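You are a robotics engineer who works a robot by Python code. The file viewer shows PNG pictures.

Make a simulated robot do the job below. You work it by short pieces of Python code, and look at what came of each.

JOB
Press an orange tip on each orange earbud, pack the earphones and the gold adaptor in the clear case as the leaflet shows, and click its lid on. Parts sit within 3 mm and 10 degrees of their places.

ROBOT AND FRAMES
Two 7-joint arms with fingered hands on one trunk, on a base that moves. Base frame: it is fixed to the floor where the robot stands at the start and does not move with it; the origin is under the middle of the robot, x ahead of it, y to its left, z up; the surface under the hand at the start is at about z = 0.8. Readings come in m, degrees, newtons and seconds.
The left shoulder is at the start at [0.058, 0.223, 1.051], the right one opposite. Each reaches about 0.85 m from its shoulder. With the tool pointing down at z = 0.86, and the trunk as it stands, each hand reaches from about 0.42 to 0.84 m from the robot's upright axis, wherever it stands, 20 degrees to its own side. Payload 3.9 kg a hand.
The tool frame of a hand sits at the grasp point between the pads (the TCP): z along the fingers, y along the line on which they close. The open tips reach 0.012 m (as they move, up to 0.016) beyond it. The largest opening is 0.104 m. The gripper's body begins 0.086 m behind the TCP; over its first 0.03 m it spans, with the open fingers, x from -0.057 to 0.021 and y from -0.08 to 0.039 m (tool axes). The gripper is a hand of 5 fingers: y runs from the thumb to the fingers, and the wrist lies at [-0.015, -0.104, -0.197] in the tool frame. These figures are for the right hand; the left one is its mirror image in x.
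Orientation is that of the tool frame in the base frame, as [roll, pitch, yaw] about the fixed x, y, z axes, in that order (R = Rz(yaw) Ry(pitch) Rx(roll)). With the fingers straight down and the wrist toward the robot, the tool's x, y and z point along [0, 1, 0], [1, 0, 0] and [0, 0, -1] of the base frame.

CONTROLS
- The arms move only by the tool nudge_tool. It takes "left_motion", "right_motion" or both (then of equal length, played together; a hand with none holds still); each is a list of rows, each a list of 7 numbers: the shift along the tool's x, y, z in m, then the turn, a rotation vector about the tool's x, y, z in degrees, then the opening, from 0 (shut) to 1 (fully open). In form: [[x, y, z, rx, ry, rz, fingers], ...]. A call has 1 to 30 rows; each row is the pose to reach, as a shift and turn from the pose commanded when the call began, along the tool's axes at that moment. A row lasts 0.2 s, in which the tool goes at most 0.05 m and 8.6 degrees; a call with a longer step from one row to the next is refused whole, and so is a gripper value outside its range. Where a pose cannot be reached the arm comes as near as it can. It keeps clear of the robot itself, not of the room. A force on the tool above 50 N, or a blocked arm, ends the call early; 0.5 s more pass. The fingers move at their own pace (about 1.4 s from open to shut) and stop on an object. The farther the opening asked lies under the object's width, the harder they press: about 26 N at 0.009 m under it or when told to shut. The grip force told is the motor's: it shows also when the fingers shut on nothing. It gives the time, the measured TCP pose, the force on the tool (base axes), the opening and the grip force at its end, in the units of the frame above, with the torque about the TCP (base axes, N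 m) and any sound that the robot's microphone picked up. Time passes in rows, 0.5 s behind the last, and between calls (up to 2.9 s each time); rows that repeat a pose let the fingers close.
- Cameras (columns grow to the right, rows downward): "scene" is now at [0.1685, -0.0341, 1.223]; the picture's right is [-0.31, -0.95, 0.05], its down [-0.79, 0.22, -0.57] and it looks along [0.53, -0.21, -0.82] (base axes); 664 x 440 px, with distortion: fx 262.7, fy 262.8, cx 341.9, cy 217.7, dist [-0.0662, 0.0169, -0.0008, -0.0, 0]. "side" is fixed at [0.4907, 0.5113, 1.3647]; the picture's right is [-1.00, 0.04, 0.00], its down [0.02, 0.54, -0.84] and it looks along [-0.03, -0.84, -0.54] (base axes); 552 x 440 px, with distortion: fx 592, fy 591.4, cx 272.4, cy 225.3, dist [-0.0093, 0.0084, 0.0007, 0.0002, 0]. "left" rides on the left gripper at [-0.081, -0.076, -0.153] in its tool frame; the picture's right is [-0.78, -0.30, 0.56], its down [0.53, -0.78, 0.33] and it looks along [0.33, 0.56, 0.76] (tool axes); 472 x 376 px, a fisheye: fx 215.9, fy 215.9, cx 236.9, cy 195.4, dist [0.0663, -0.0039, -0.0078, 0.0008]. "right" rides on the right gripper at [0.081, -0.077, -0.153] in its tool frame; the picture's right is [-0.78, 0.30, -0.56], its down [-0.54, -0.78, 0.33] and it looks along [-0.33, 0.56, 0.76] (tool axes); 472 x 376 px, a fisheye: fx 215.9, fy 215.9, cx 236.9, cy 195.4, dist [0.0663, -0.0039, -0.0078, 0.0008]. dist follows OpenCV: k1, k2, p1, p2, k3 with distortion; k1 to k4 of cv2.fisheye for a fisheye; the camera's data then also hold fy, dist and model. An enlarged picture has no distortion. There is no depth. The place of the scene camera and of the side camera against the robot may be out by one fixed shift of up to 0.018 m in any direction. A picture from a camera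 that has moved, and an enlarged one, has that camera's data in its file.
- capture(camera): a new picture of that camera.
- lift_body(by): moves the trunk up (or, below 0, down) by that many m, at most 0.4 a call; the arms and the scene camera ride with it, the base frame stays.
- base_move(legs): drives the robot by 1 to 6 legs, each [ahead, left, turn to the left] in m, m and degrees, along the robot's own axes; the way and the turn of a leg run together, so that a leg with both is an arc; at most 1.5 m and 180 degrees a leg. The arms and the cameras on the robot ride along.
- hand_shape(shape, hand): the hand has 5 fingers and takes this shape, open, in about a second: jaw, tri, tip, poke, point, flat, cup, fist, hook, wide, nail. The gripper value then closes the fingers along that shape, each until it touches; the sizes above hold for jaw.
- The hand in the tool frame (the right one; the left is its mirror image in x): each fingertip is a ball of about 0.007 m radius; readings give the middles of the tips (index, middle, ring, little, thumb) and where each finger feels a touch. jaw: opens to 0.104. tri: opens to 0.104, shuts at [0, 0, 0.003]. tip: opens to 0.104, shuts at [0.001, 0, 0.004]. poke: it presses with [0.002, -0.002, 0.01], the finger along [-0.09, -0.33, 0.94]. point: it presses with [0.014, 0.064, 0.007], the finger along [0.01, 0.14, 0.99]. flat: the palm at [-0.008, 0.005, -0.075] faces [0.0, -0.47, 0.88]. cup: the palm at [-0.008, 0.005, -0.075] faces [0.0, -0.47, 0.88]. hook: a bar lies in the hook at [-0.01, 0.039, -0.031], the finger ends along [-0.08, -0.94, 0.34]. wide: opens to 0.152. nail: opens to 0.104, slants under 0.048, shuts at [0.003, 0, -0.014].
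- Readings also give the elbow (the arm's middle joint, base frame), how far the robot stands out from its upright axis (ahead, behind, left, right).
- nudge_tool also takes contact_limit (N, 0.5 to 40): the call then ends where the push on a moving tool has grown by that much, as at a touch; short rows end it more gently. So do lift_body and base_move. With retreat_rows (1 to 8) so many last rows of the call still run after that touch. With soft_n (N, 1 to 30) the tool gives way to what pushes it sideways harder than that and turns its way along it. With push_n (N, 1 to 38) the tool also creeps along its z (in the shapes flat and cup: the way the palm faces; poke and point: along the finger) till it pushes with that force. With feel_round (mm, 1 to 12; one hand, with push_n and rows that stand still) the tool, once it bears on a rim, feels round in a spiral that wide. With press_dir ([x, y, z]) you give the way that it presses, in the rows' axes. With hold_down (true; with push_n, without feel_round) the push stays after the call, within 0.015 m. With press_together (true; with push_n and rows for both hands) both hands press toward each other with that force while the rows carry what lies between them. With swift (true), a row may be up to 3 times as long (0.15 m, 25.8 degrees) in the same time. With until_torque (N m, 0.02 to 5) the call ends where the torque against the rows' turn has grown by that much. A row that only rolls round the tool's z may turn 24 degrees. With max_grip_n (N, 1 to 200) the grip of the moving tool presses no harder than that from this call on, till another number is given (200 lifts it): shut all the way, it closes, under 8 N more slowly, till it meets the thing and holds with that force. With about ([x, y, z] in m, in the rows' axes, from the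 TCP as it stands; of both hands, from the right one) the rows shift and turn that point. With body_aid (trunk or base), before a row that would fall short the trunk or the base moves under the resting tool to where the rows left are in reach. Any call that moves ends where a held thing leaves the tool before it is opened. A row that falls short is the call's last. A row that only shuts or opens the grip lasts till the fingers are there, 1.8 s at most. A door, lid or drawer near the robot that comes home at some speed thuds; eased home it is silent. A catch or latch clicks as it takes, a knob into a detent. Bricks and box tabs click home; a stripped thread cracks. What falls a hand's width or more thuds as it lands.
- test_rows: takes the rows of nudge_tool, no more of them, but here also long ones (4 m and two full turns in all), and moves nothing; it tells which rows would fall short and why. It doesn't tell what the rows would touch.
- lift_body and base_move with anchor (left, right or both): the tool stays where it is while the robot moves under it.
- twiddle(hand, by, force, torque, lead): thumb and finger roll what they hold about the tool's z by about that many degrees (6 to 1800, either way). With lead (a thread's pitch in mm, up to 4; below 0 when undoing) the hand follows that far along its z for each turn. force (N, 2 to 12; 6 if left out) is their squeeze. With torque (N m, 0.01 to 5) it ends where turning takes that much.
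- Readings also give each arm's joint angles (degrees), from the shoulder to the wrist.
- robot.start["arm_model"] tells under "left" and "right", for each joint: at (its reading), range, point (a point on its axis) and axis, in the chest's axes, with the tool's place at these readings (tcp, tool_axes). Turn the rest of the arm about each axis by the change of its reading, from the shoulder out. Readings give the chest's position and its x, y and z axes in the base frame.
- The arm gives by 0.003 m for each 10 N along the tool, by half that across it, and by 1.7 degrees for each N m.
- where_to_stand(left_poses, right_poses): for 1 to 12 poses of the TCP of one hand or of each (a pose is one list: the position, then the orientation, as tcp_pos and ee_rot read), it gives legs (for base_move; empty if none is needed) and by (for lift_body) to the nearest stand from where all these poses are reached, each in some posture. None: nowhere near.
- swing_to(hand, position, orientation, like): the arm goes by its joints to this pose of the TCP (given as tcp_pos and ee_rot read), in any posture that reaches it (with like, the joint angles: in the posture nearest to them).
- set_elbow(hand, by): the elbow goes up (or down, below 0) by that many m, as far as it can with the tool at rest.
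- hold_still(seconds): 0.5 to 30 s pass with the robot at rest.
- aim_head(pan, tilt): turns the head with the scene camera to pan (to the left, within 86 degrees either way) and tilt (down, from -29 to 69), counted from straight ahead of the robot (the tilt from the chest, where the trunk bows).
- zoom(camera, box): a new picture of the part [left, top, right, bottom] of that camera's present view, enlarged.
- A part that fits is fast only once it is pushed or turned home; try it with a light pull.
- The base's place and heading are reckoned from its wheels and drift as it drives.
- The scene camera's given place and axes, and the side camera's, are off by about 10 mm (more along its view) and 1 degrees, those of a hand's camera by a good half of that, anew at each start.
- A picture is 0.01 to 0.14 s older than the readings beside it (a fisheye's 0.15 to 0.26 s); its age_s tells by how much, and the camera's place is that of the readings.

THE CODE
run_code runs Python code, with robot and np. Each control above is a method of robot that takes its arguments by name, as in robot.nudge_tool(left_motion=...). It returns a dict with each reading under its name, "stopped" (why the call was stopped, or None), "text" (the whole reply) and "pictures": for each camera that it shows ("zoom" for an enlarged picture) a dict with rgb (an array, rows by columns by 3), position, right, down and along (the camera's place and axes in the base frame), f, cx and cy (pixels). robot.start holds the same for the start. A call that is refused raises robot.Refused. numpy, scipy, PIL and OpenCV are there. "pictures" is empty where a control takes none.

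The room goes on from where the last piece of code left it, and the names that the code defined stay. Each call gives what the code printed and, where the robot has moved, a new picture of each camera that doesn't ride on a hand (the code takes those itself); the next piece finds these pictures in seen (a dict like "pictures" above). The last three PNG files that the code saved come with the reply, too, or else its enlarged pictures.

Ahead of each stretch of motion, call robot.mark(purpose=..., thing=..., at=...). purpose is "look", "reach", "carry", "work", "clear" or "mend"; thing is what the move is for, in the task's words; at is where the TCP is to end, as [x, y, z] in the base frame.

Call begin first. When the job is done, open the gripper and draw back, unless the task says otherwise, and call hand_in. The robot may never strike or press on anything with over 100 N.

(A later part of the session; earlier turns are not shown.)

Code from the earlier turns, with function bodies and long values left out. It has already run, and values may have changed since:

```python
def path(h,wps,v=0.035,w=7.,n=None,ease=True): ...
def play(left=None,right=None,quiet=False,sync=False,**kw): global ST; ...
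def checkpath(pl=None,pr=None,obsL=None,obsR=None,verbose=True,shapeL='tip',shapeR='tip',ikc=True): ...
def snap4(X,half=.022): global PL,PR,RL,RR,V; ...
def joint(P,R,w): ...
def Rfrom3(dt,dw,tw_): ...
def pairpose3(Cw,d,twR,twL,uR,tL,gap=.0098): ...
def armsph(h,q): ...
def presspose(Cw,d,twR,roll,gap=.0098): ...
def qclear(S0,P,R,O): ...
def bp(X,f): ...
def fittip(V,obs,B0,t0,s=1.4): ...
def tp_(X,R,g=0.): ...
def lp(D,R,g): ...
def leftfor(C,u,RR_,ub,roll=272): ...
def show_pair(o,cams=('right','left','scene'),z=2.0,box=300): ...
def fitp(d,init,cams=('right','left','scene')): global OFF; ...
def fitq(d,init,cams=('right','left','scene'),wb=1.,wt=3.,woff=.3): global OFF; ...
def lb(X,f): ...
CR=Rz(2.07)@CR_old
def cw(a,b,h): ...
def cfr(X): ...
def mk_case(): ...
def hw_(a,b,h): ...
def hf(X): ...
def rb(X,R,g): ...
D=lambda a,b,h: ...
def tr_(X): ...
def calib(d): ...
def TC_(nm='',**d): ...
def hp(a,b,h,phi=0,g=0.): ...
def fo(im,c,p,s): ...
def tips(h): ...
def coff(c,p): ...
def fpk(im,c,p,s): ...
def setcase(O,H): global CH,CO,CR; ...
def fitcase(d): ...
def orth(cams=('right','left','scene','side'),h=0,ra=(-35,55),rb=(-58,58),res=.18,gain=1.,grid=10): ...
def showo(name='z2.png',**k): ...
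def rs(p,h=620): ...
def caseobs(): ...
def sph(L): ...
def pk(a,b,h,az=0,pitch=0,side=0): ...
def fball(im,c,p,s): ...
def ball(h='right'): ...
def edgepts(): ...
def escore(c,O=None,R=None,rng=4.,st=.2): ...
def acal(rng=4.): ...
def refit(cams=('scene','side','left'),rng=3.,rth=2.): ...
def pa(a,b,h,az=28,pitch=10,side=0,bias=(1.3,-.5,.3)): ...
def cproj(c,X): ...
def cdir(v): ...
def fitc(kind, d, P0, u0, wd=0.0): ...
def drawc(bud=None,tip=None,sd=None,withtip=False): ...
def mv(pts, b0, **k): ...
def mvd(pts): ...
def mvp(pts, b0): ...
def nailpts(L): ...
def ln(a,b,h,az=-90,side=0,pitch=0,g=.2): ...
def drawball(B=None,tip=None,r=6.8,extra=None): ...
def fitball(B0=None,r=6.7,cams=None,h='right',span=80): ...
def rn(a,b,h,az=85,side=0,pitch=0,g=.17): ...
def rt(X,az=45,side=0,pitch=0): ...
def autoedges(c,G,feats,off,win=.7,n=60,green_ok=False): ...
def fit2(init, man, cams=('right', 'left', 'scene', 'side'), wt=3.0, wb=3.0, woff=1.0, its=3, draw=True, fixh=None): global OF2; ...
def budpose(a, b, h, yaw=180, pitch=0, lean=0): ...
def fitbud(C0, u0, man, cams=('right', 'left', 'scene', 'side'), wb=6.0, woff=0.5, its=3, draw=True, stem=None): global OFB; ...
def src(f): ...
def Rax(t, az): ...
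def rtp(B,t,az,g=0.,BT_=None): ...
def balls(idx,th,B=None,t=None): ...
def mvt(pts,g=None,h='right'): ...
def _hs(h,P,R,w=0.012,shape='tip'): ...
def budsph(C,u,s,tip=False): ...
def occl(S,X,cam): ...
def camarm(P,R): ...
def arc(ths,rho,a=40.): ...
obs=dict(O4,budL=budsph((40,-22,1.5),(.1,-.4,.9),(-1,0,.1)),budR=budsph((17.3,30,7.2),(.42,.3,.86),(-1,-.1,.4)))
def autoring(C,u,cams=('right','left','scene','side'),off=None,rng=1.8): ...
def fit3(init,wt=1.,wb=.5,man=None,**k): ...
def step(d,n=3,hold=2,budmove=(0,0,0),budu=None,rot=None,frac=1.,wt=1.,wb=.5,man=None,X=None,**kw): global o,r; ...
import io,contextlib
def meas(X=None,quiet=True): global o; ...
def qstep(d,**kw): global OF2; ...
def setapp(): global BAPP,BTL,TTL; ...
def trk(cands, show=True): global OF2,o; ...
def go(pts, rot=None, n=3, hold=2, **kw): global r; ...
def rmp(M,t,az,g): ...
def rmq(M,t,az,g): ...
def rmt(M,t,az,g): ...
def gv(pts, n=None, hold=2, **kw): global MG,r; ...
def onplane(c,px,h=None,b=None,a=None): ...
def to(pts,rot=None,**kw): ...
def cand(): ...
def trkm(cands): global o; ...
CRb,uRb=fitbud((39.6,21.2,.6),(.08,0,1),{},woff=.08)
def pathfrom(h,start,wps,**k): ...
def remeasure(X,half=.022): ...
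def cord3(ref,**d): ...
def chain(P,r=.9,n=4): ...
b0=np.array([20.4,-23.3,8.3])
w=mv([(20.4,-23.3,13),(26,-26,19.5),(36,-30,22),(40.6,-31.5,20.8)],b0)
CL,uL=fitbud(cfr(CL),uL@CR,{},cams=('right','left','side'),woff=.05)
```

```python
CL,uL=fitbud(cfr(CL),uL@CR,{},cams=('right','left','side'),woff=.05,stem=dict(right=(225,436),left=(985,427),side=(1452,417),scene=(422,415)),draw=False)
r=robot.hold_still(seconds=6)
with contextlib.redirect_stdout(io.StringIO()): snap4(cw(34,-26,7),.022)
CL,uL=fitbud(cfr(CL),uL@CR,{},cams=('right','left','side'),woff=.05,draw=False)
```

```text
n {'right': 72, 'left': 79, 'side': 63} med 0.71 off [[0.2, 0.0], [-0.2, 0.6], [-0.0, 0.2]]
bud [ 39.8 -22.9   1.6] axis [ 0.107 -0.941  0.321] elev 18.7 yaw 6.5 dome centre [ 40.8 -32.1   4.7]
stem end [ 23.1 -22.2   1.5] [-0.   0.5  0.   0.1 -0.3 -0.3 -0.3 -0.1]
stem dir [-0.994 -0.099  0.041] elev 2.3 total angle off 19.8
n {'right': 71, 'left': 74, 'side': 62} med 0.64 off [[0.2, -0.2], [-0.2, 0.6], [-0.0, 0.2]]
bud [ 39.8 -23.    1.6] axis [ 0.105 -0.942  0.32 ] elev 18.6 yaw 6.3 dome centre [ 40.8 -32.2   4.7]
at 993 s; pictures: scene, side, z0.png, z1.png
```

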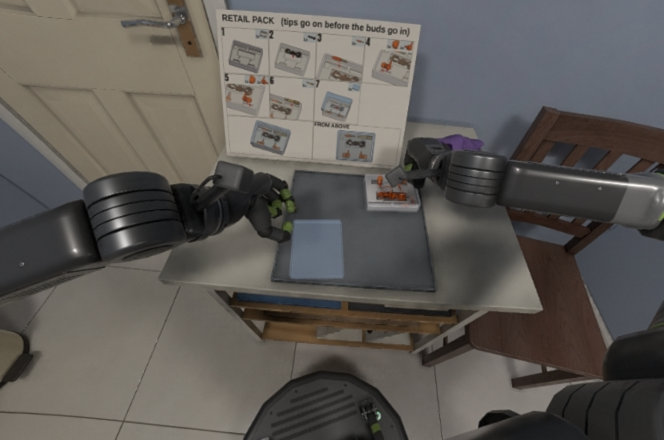

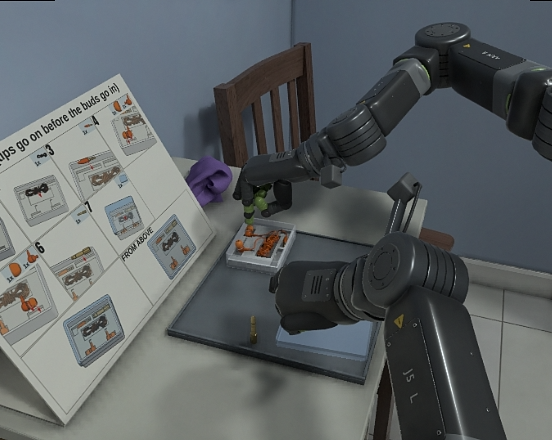

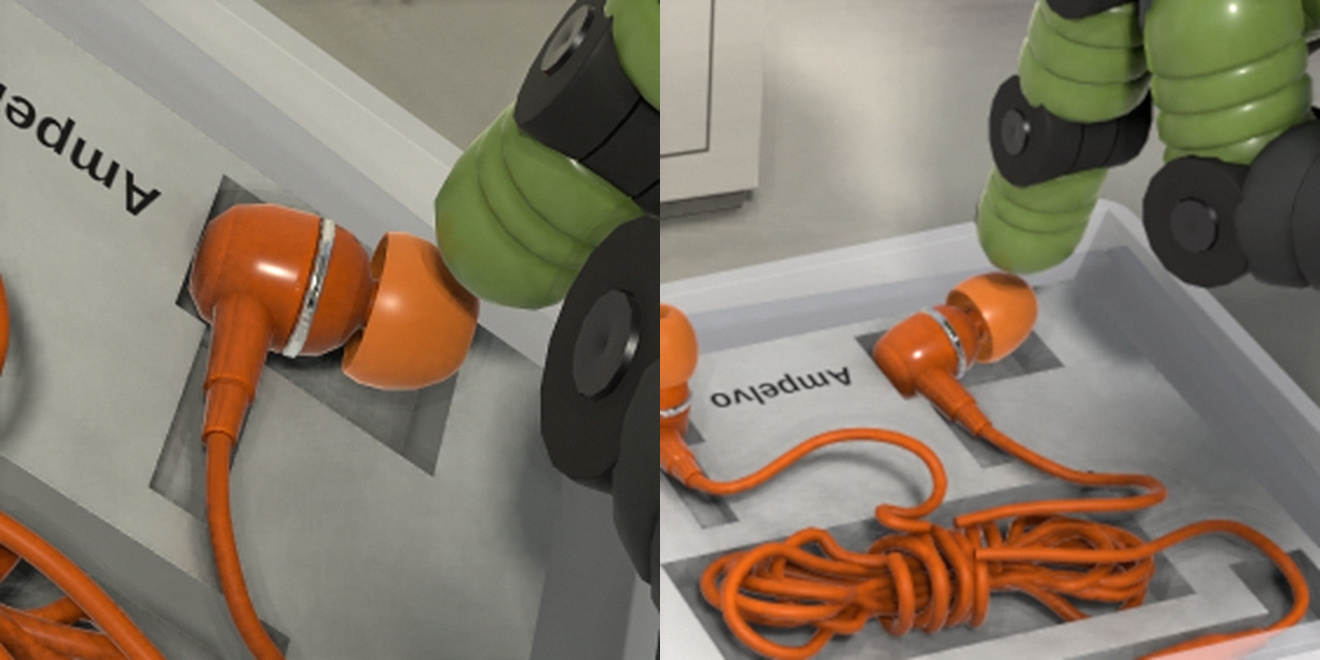

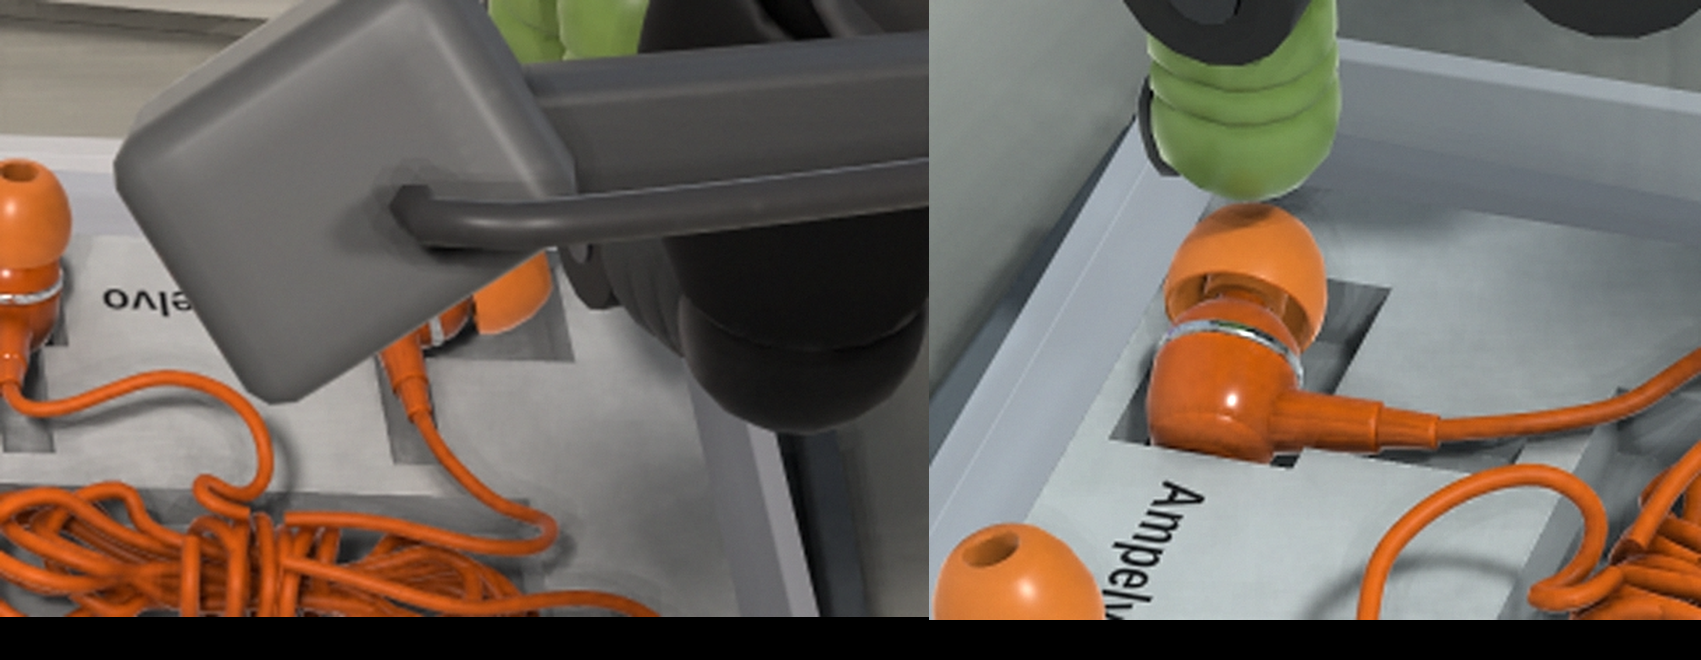

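```python
b0=np.array([40.8,-32.,20.8])
w=mv([(40.9,-31.6,17.4),(40.6,-32.8,15.8),(40.3,-33.9,14.3),(40.1,-34.8,12.9)],b0)
robot.mark(purpose="work",thing="press the left earbud flat",at=w[-1][0].round(4).tolist())
r=play(right=w+[w[-1]]*2,contact_limit=2.2)
with contextlib.redirect_stdout(io.StringIO()): snap4(cw(34,-26,4),.022)
b1=fitball(cams=('left','side'))
CL,uL=fitbud((39.8,-23.5,.6),(.05,-1,0),{},cams=('right','left','side'),woff=.1)
```

```text
right [ 0.4982 -0.3255  0.835 ] [161.8  -0.1  77.7] dev mm [-0.3  0.  -0.5] deg 0.2 F [0.3, 0.3, 0.3] w 0.0 g 0.1
    q [  99   77 -102  131   25  -66   85] idx [0.0019, 0.0005, 0.0023] th [0.0062, -0.0026, -0.041]
  > left_mean force: [0.08, 0.18, 0.0]
  > right_mean force: [-0.11, 0.0, 0.2]
  > right joints allow a turn about the tool's z of: [100.0, -240.0]
ball seen [ 39.4 -34.6  13. ] r 6.7 kin [ 38.7 -35.1  13.5] n {'left': 11, 'side': 6} rms 0.20
n {'right': 73, 'left': 52, 'side': 46} med 0.69 off [[0.6, -0.1], [-0.2, 0.6], [0.0, 0.2]]
bud [ 39.2 -23.4   0.8] axis [ 0.069 -0.997 -0.018] elev -1.0 yaw 3.9 dome centre [ 39.8 -33.1   0.7]
at 994 s; pictures: scene, side, z0.png, z1.png, z2.png
```

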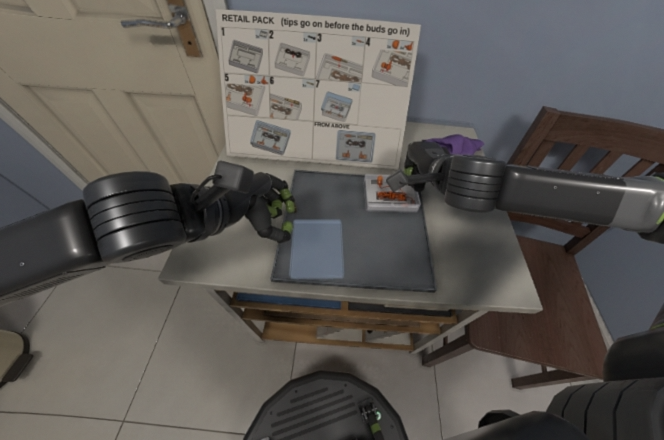

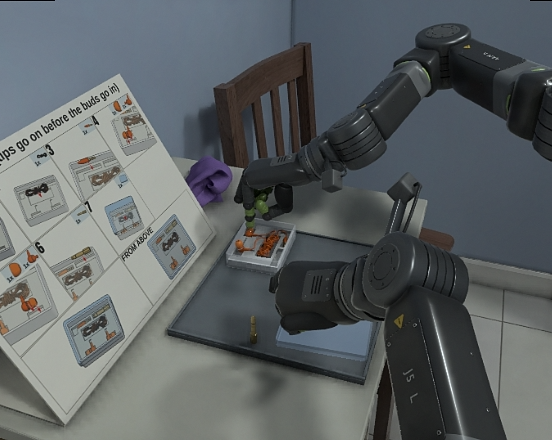

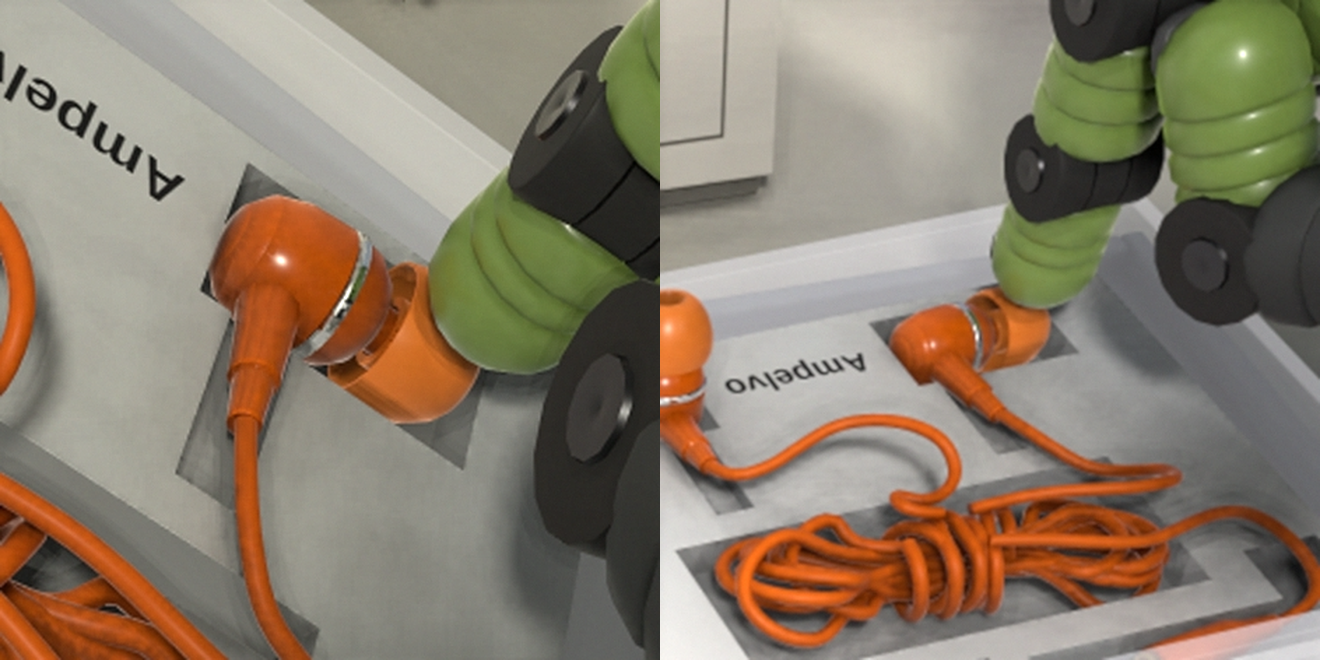

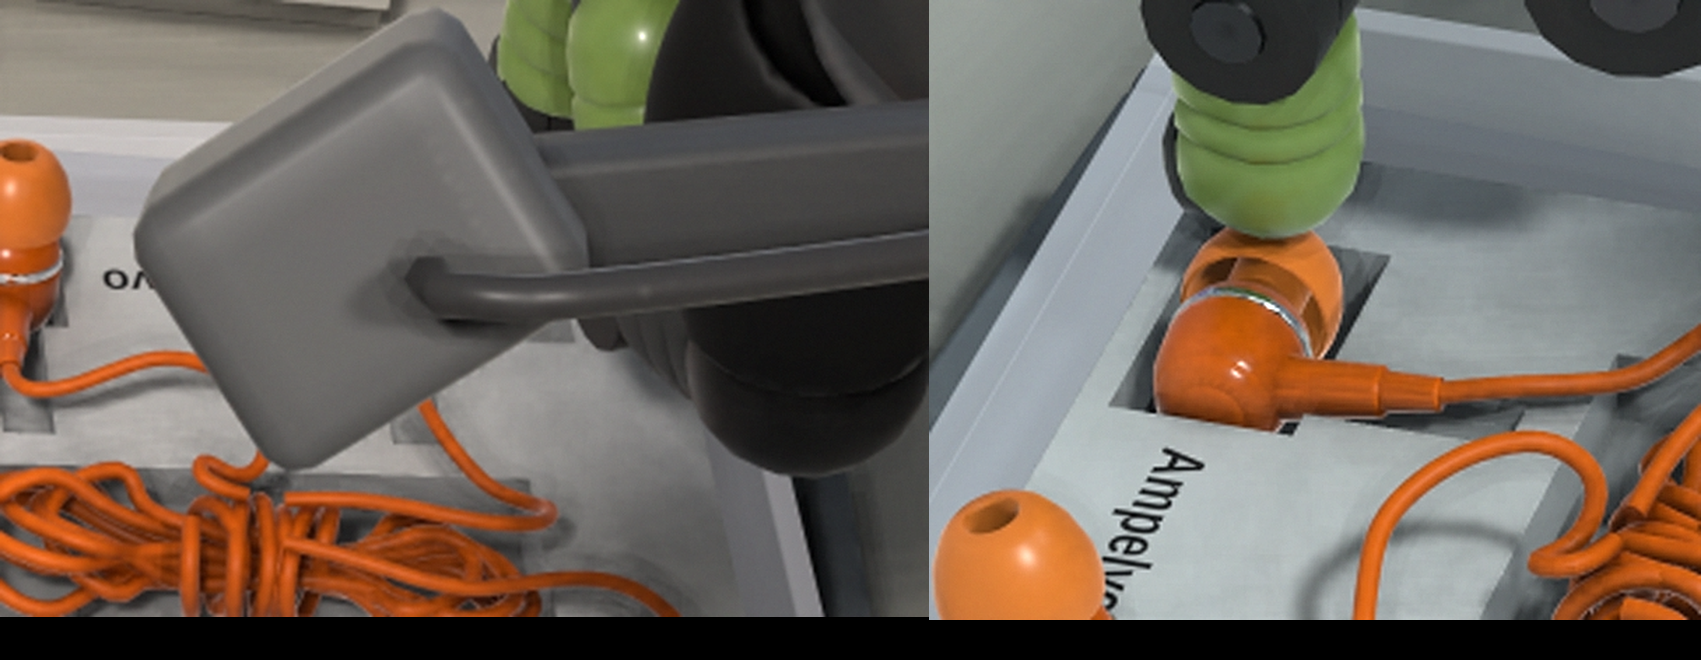

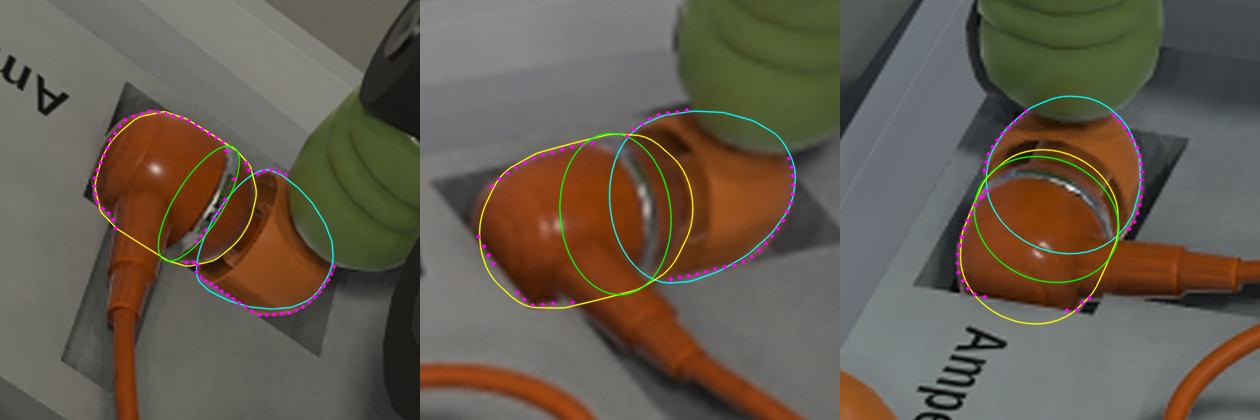

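```python
CL,uL=fitbud(cfr(CL),uL@CR,{},cams=('right','left','side'),woff=.1,stem=dict(right=(246,420),left=(997,415),side=(1441,393)),draw=False)
w=mvd([(0,-.3,1.2),(0,-.5,4),(0,2,10),(0,10,15)])
robot.mark(purpose="clear",thing="left earbud",at=w[-1][0].round(4).tolist())
r=play(right=w+[w[-1]]*3)
remeasure(cw(34,-25,2))
CL,uL=fitbud((39.6,-23.2,.6),(.05,-1,.05),{},woff=.05)
```

```text
n {'right': 73, 'left': 53, 'side': 46} med 0.70 off [[0.6, -0.1], [-0.2, 0.6], [0.0, 0.2]]
bud [ 39.2 -23.4   0.9] axis [ 0.069 -0.997 -0.02 ] elev -1.2 yaw 4.0 dome centre [ 39.8 -33.1   0.7]
stem end [ 23.  -21.9   1.5] [-0.4  0.2  0.2 -0.2 -0.2 -0.1]
stem dir [-0.997 -0.07   0.038] elev 2.2 total angle off 4.7
right [ 0.5008 -0.3166  0.8504] [161.8  -0.1  77.7] dev mm [-0.6 -0.6 -0.1] deg 0.2 F [0.5, -0.3, 0.8] w 0.0 g 0.1
    q [ 105   75 -105  132   28  -68   85] idx [0.0019, 0.0005, 0.0023] th [0.0062, -0.0026, -0.041]
  > left_mean force: [-0.32, -0.19, 0.07]
  > right_mean force: [-0.14, 0.13, 0.4]
  > right joints allow a turn about the tool's z of: [90.0, -240.0]
case moved [-0.03  0.01 -0.16] score 265 CH -17.2
offsets right [0.4 0.6] (47) | left [0.  0.6] (79) | scene [-1.2  0. ] (90) | side [0.  0.2] (90)
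n {'right': 89, 'left': 63, 'scene': 77, 'side': 59} med 0.65 off [[0.1, -0.3], [-0.0, 0.6], [-1.2, 0.0], [-0.0, 0.2]]
bud [ 39.5 -23.1   0.6] axis [ 0.065 -0.998  0.021] elev 1.2 yaw 3.7 dome centre [ 40.2 -32.7   0.8]
at 996 s; pictures: scene, side, z0.png, z1.png, z2.png
```

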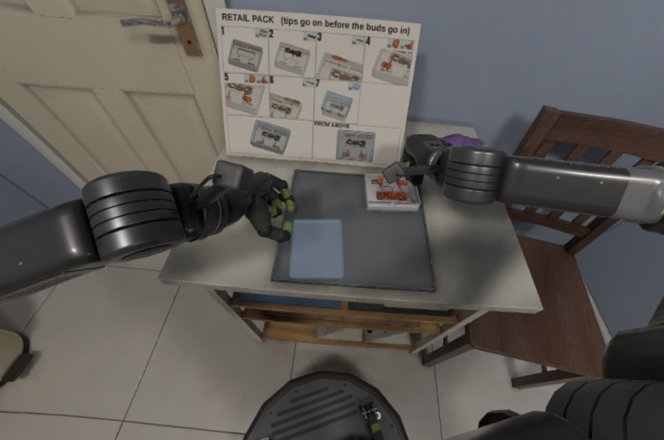

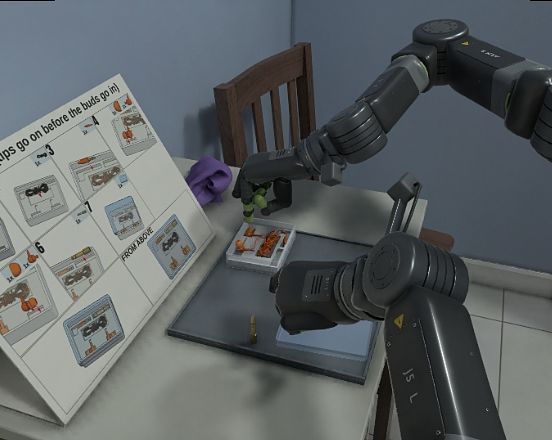

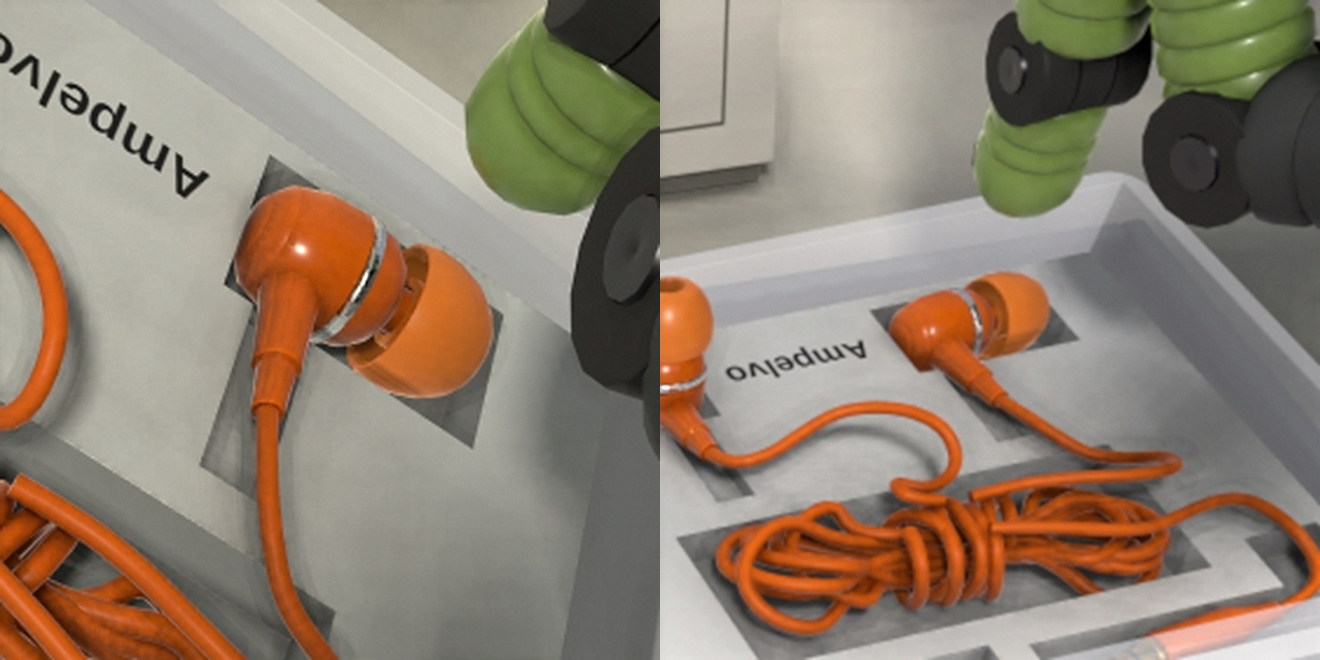

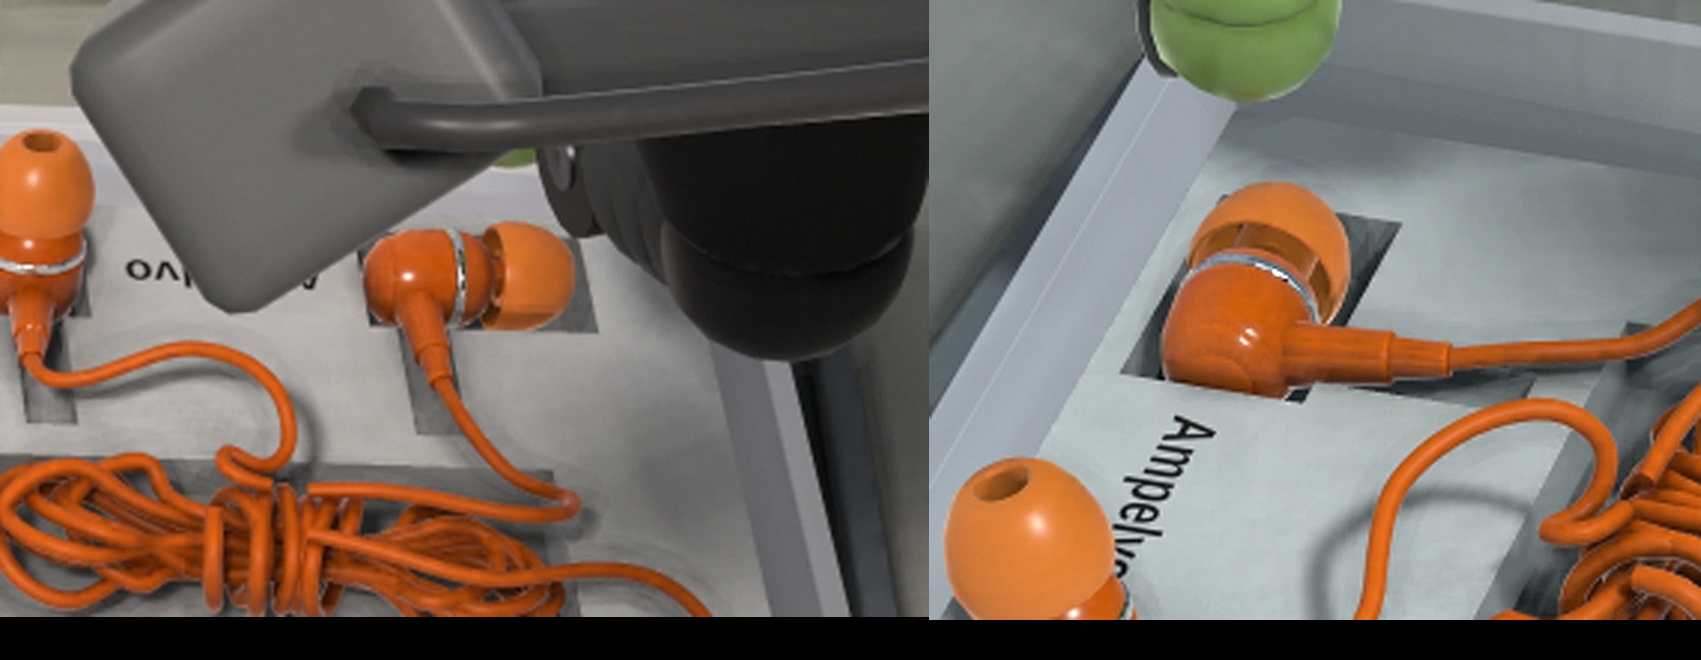

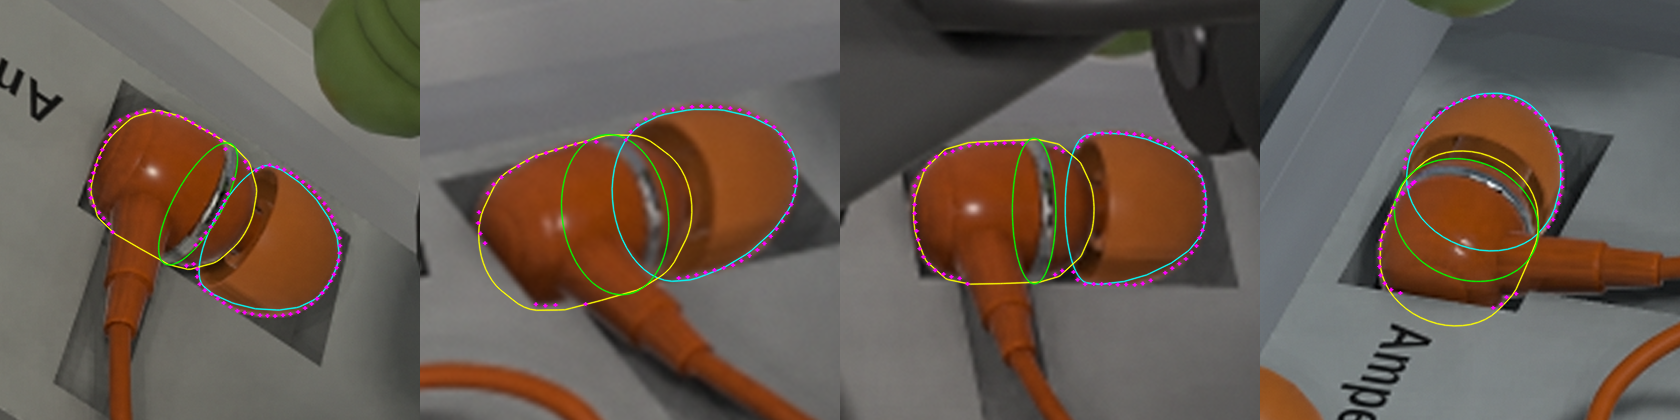

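```python
CL,uL=fitbud(cfr(CL),uL@CR,{},woff=.05,stem=dict(right=(266,405),left=(1000,400),side=(1451,357),scene=(440,378)),draw=False)
obs['budL']=budsph(cfr(CL),uL@CR,(-1,0,.05),True)
with contextlib.redirect_stdout(io.StringIO()): snap4(cw(27,14,5),.026)
CRb,uRb=fitbud(cfr(CRb),uRb@CR,{},woff=.1)
```

```text
n {'right': 88, 'left': 63, 'scene': 77, 'side': 59} med 0.65 off [[0.1, -0.3], [0.0, 0.6], [-1.2, 0.0], [-0.0, 0.2]]
bud [ 39.5 -23.1   0.6] axis [ 0.065 -0.998  0.021] elev 1.2 yaw 3.7 dome centre [ 40.2 -32.7   0.8]
stem end [ 22.8 -21.4   2.3] [ 0.   0.3 -0.1 -0.2 -0.1 -0.2 -0.1  0.2]
stem dir [-0.992 -0.063  0.109] elev 6.3 total angle off 7.4
n {'right': 75, 'left': 67, 'scene': 76, 'side': 69} med 0.79 off [[-0.0, -0.7], [0.0, 0.6], [-0.8, -0.0], [0.0, 0.2]]
bud [39.4 21.5  1.5] axis [0.212 0.095 0.973] elev 76.6 yaw 66.0 dome centre [41.4 22.4 11. ]
at 996 s; pictures: z0.png, z1.png, z2.png
```

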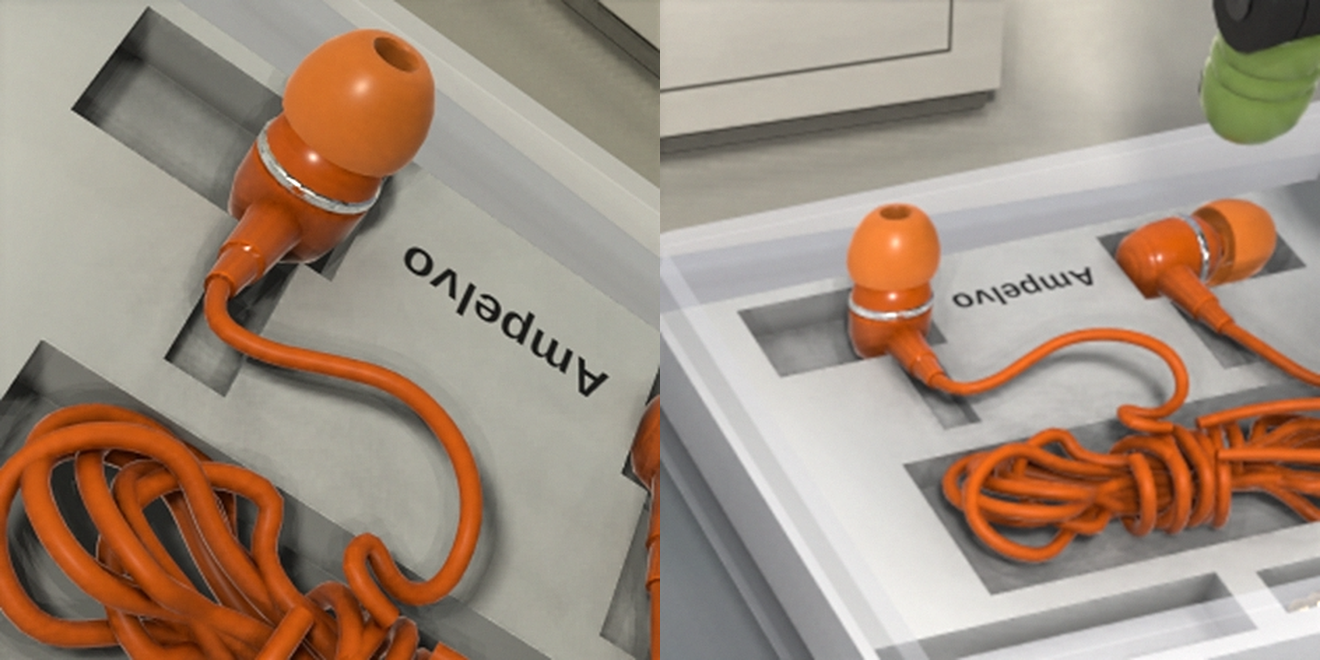

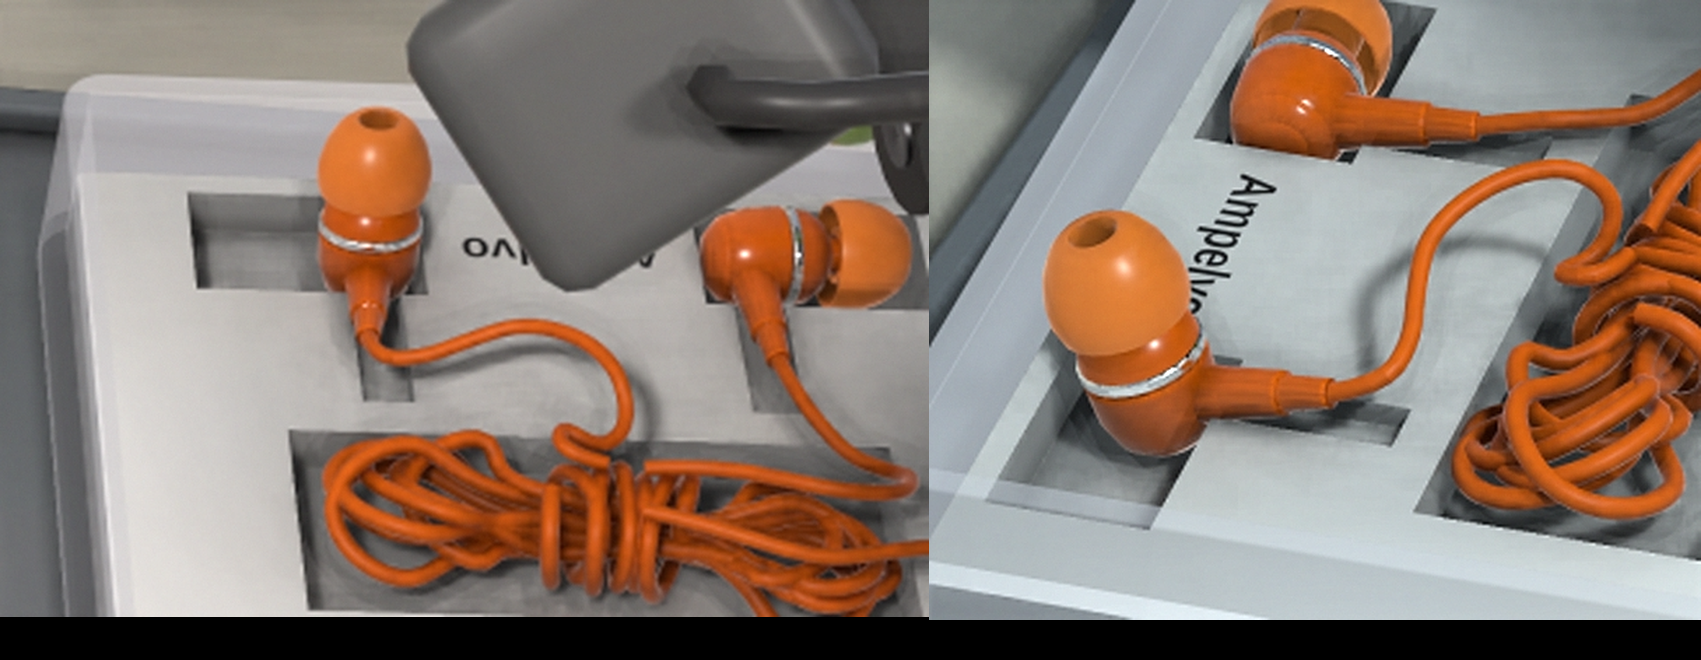

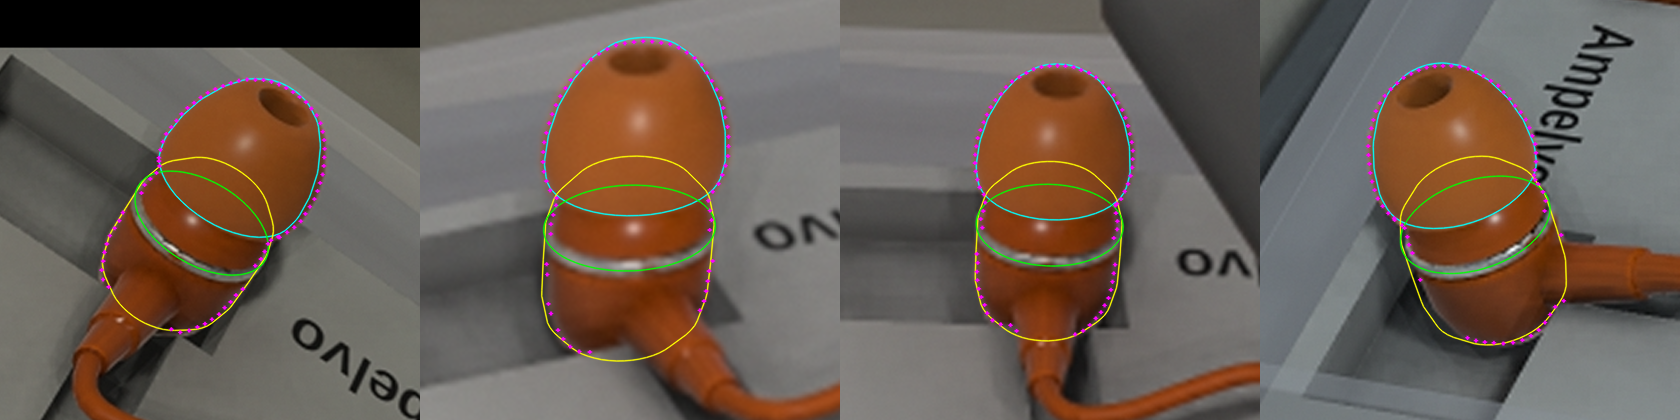

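```python
obs['budR']=budsph(cfr(CRb),uRb@CR,(-1,0,.2),True)
with contextlib.redirect_stdout(io.StringIO()): snap4(cw(38,-24,24),.022)
b0=fitball(cams=('left','side','right'))
w=mv([(41,-2,24),(41.6,9,20)],b0)
robot.mark(purpose="reach",thing="right earbud",at=w[-1][0].round(4).tolist())
pl=path('right',w,n=5)
checkpath(pr=pl,obsR=obs,shapeR='poke')
r=play(right=pl+[pl[-1]]*2,contact_limit=3)
remeasure(cw(38,17,11))
b1=fitball()
CRb,uRb=fitbud(cfr(CRb),uRb@CR,{},cams=('right','left','side'),woff=.05)
```

```text
ball seen [ 39.2 -24.8  28.4] r 6.7 kin [ 38.5 -24.8  28.3] n {'left': 21, 'side': 17, 'right': 20} rms 0.30
5 rows {'r-case': (5.3, 4), 'r-lid': (115.7, 4), 'r-leaf': (49.5, 4), 'r-adap': (150.7, 4), 'r-budL': (13.6, 0), 'r-budR': (0.5, 4), 'r-low': (23.9, 4), 'r-ikerr': (-0.0, 4), 'r-margin': (13.0, 0), 'r-tab': (149.0, 4), 'hands': (104.7, 4)} {'left': [82, 33, -74, 126, 51, -65, 90], 'right': [81, 68, -81, 130, 26, -75, 82]}
right [ 0.5128 -0.2836  0.8426] [162.   -0.2  77.7] dev mm [-0.8  0.8  0.5] deg 0.2 F [0.6, -0.6, 0.6] w 0.0 g 0.1
    q [ 102   68 -104  130   27  -72   90] idx [0.0019, 0.0005, 0.0023] th [0.0062, -0.0026, -0.041]
  > left_mean force: [-0.14, -0.06, 0.05]
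  > right_mean force: [-0.33, 0.24, 0.23]
  > right joints allow a turn about the tool's z of: [90.0, -240.0]
case moved [ 0.11 -0.09  0.09] score 239 CH -17.1
offsets right [-0.4  0.4] (46) | left [0.2 0.6] (69) | scene [-1.2  0. ] (77) | side [0.  0.2] (78)
ball seen [41.8  8.6 19.8] r 6.6 kin [39.8  9.8 20.7] n {'right': 20, 'left': 21, 'scene': 0, 'side': 15} rms 0.35
n {'right': 75, 'left': 72, 'side': 70} med 0.80 off [[0.2, -0.5], [0.2, 0.6], [0.0, 0.2]]
bud [39.1 21.5  1.6] axis [0.225 0.111 0.968] elev 75.5 yaw 63.8 dome centre [41.3 22.5 10.9]
at 998 s; pictures: scene, side, z0.png, z1.png, z2.png
```

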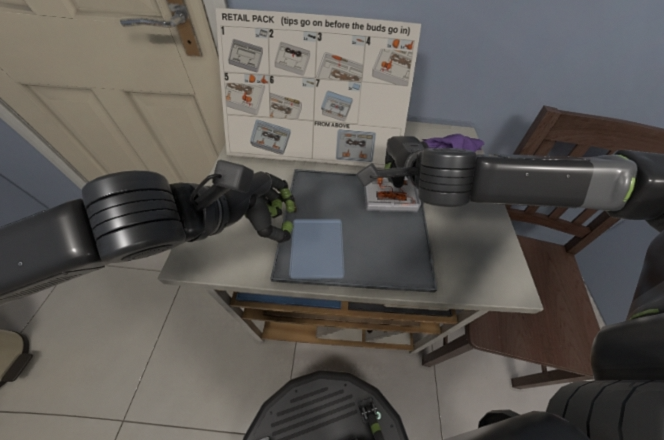

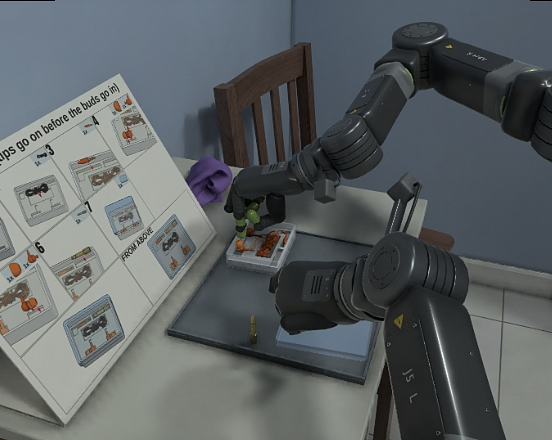

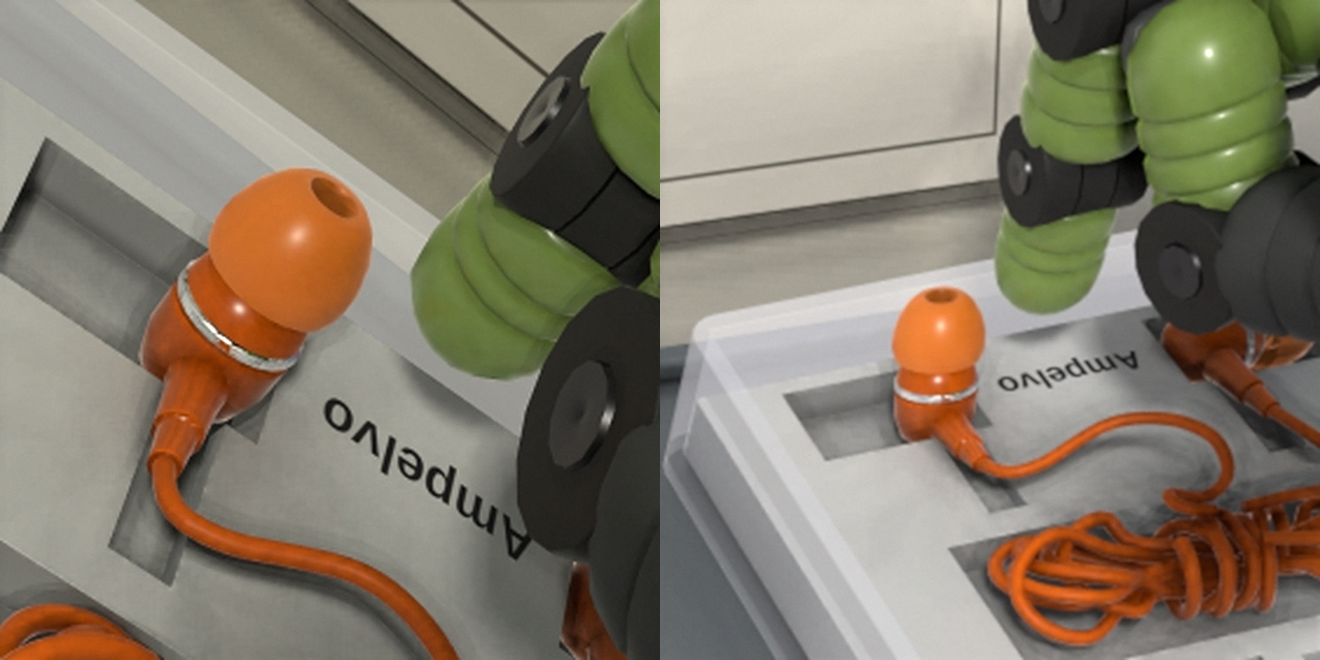

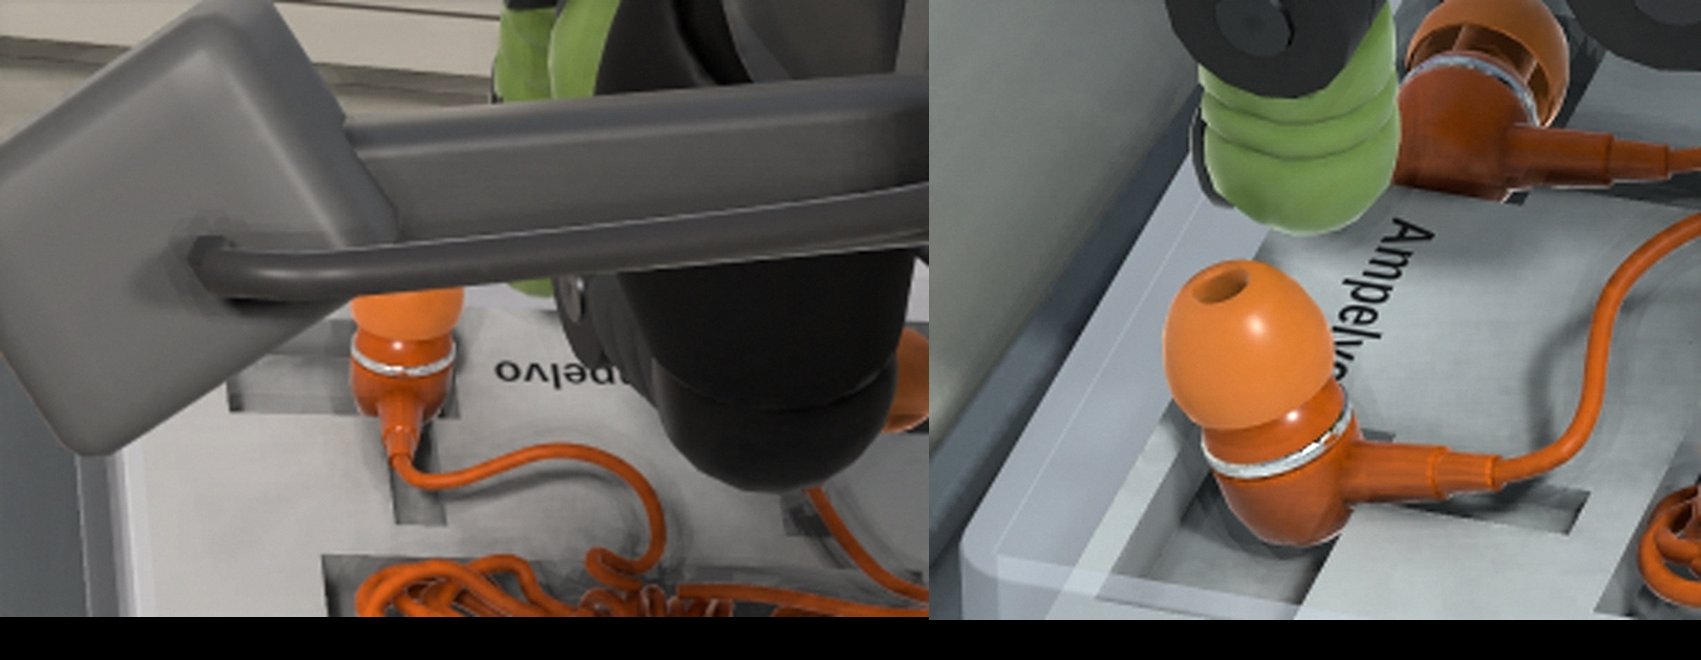

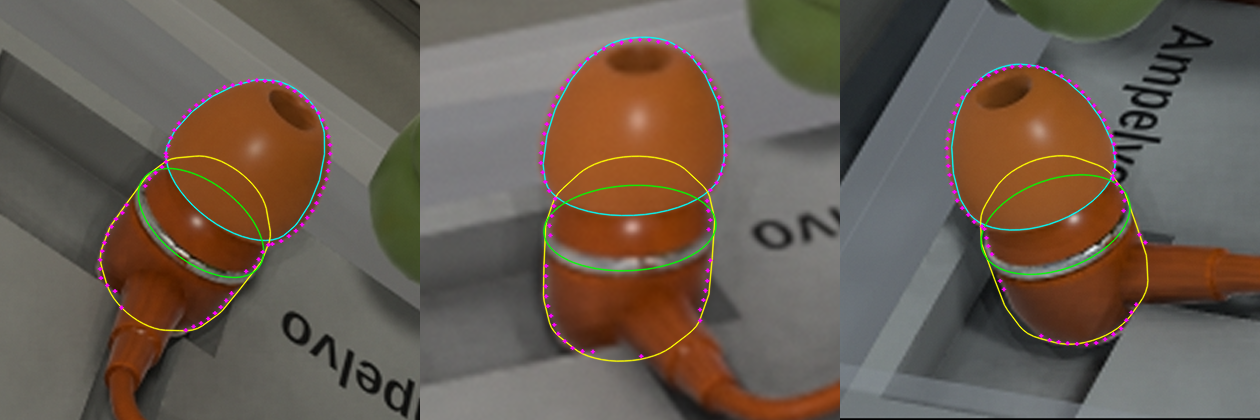

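```python
b0=b1.copy()
w=mv([(42.1,13.5,19.7),(41.2,20.8,20.0)],b0)
robot.mark(purpose="work",thing="lay the right earbud flat in its pocket",at=w[-1][0].round(4).tolist())
pl=path('right',w,n=6,ease=False)
r=play(right=pl+[pl[-1]]*2,contact_limit=2.5)
with contextlib.redirect_stdout(io.StringIO()): snap4(cw(36,24,8),.022)
b1=fitball(cams=('right','left','side'))
CRb,uRb=fitbud((39.5,23,1.3),(.12,.55,.82),{},cams=('right','left','side'),woff=.1)
```

```text
right [ 0.5173 -0.2741  0.8424] [162.   -0.2  77.8] dev mm [ 0.6 -1.6  0.1] deg 0.2 F [0.3, 0.0, -0.3] w 0.0 g 0.1
    q [ 102   66 -104  130   27  -74   91] idx [0.0019, 0.0005, 0.0023] th [0.0062, -0.0026, -0.041]
  > left_mean force: [0.68, -0.12, -0.02]
  > right_mean force: [0.0, -0.03, -0.52]
  > right joints allow a turn about the tool's z of: [90.0, -240.0]
ball seen [40.6 22.  20.4] r 6.7 kin [40.6 21.6 20.1] n {'right': 13, 'left': 15, 'side': 14} rms 0.52
n {'right': 65, 'left': 57, 'side': 55} med 0.58 off [[0.8, -0.4], [0.2, 0.6], [-0.0, 0.2]]
bud [39.2 23.4  1.8] axis [0.09  0.56  0.823] elev 55.4 yaw 9.1 dome centre [40.  28.9  9.8]
at 1000 s; pictures: scene, side, z0.png, z1.png, z2.png
```

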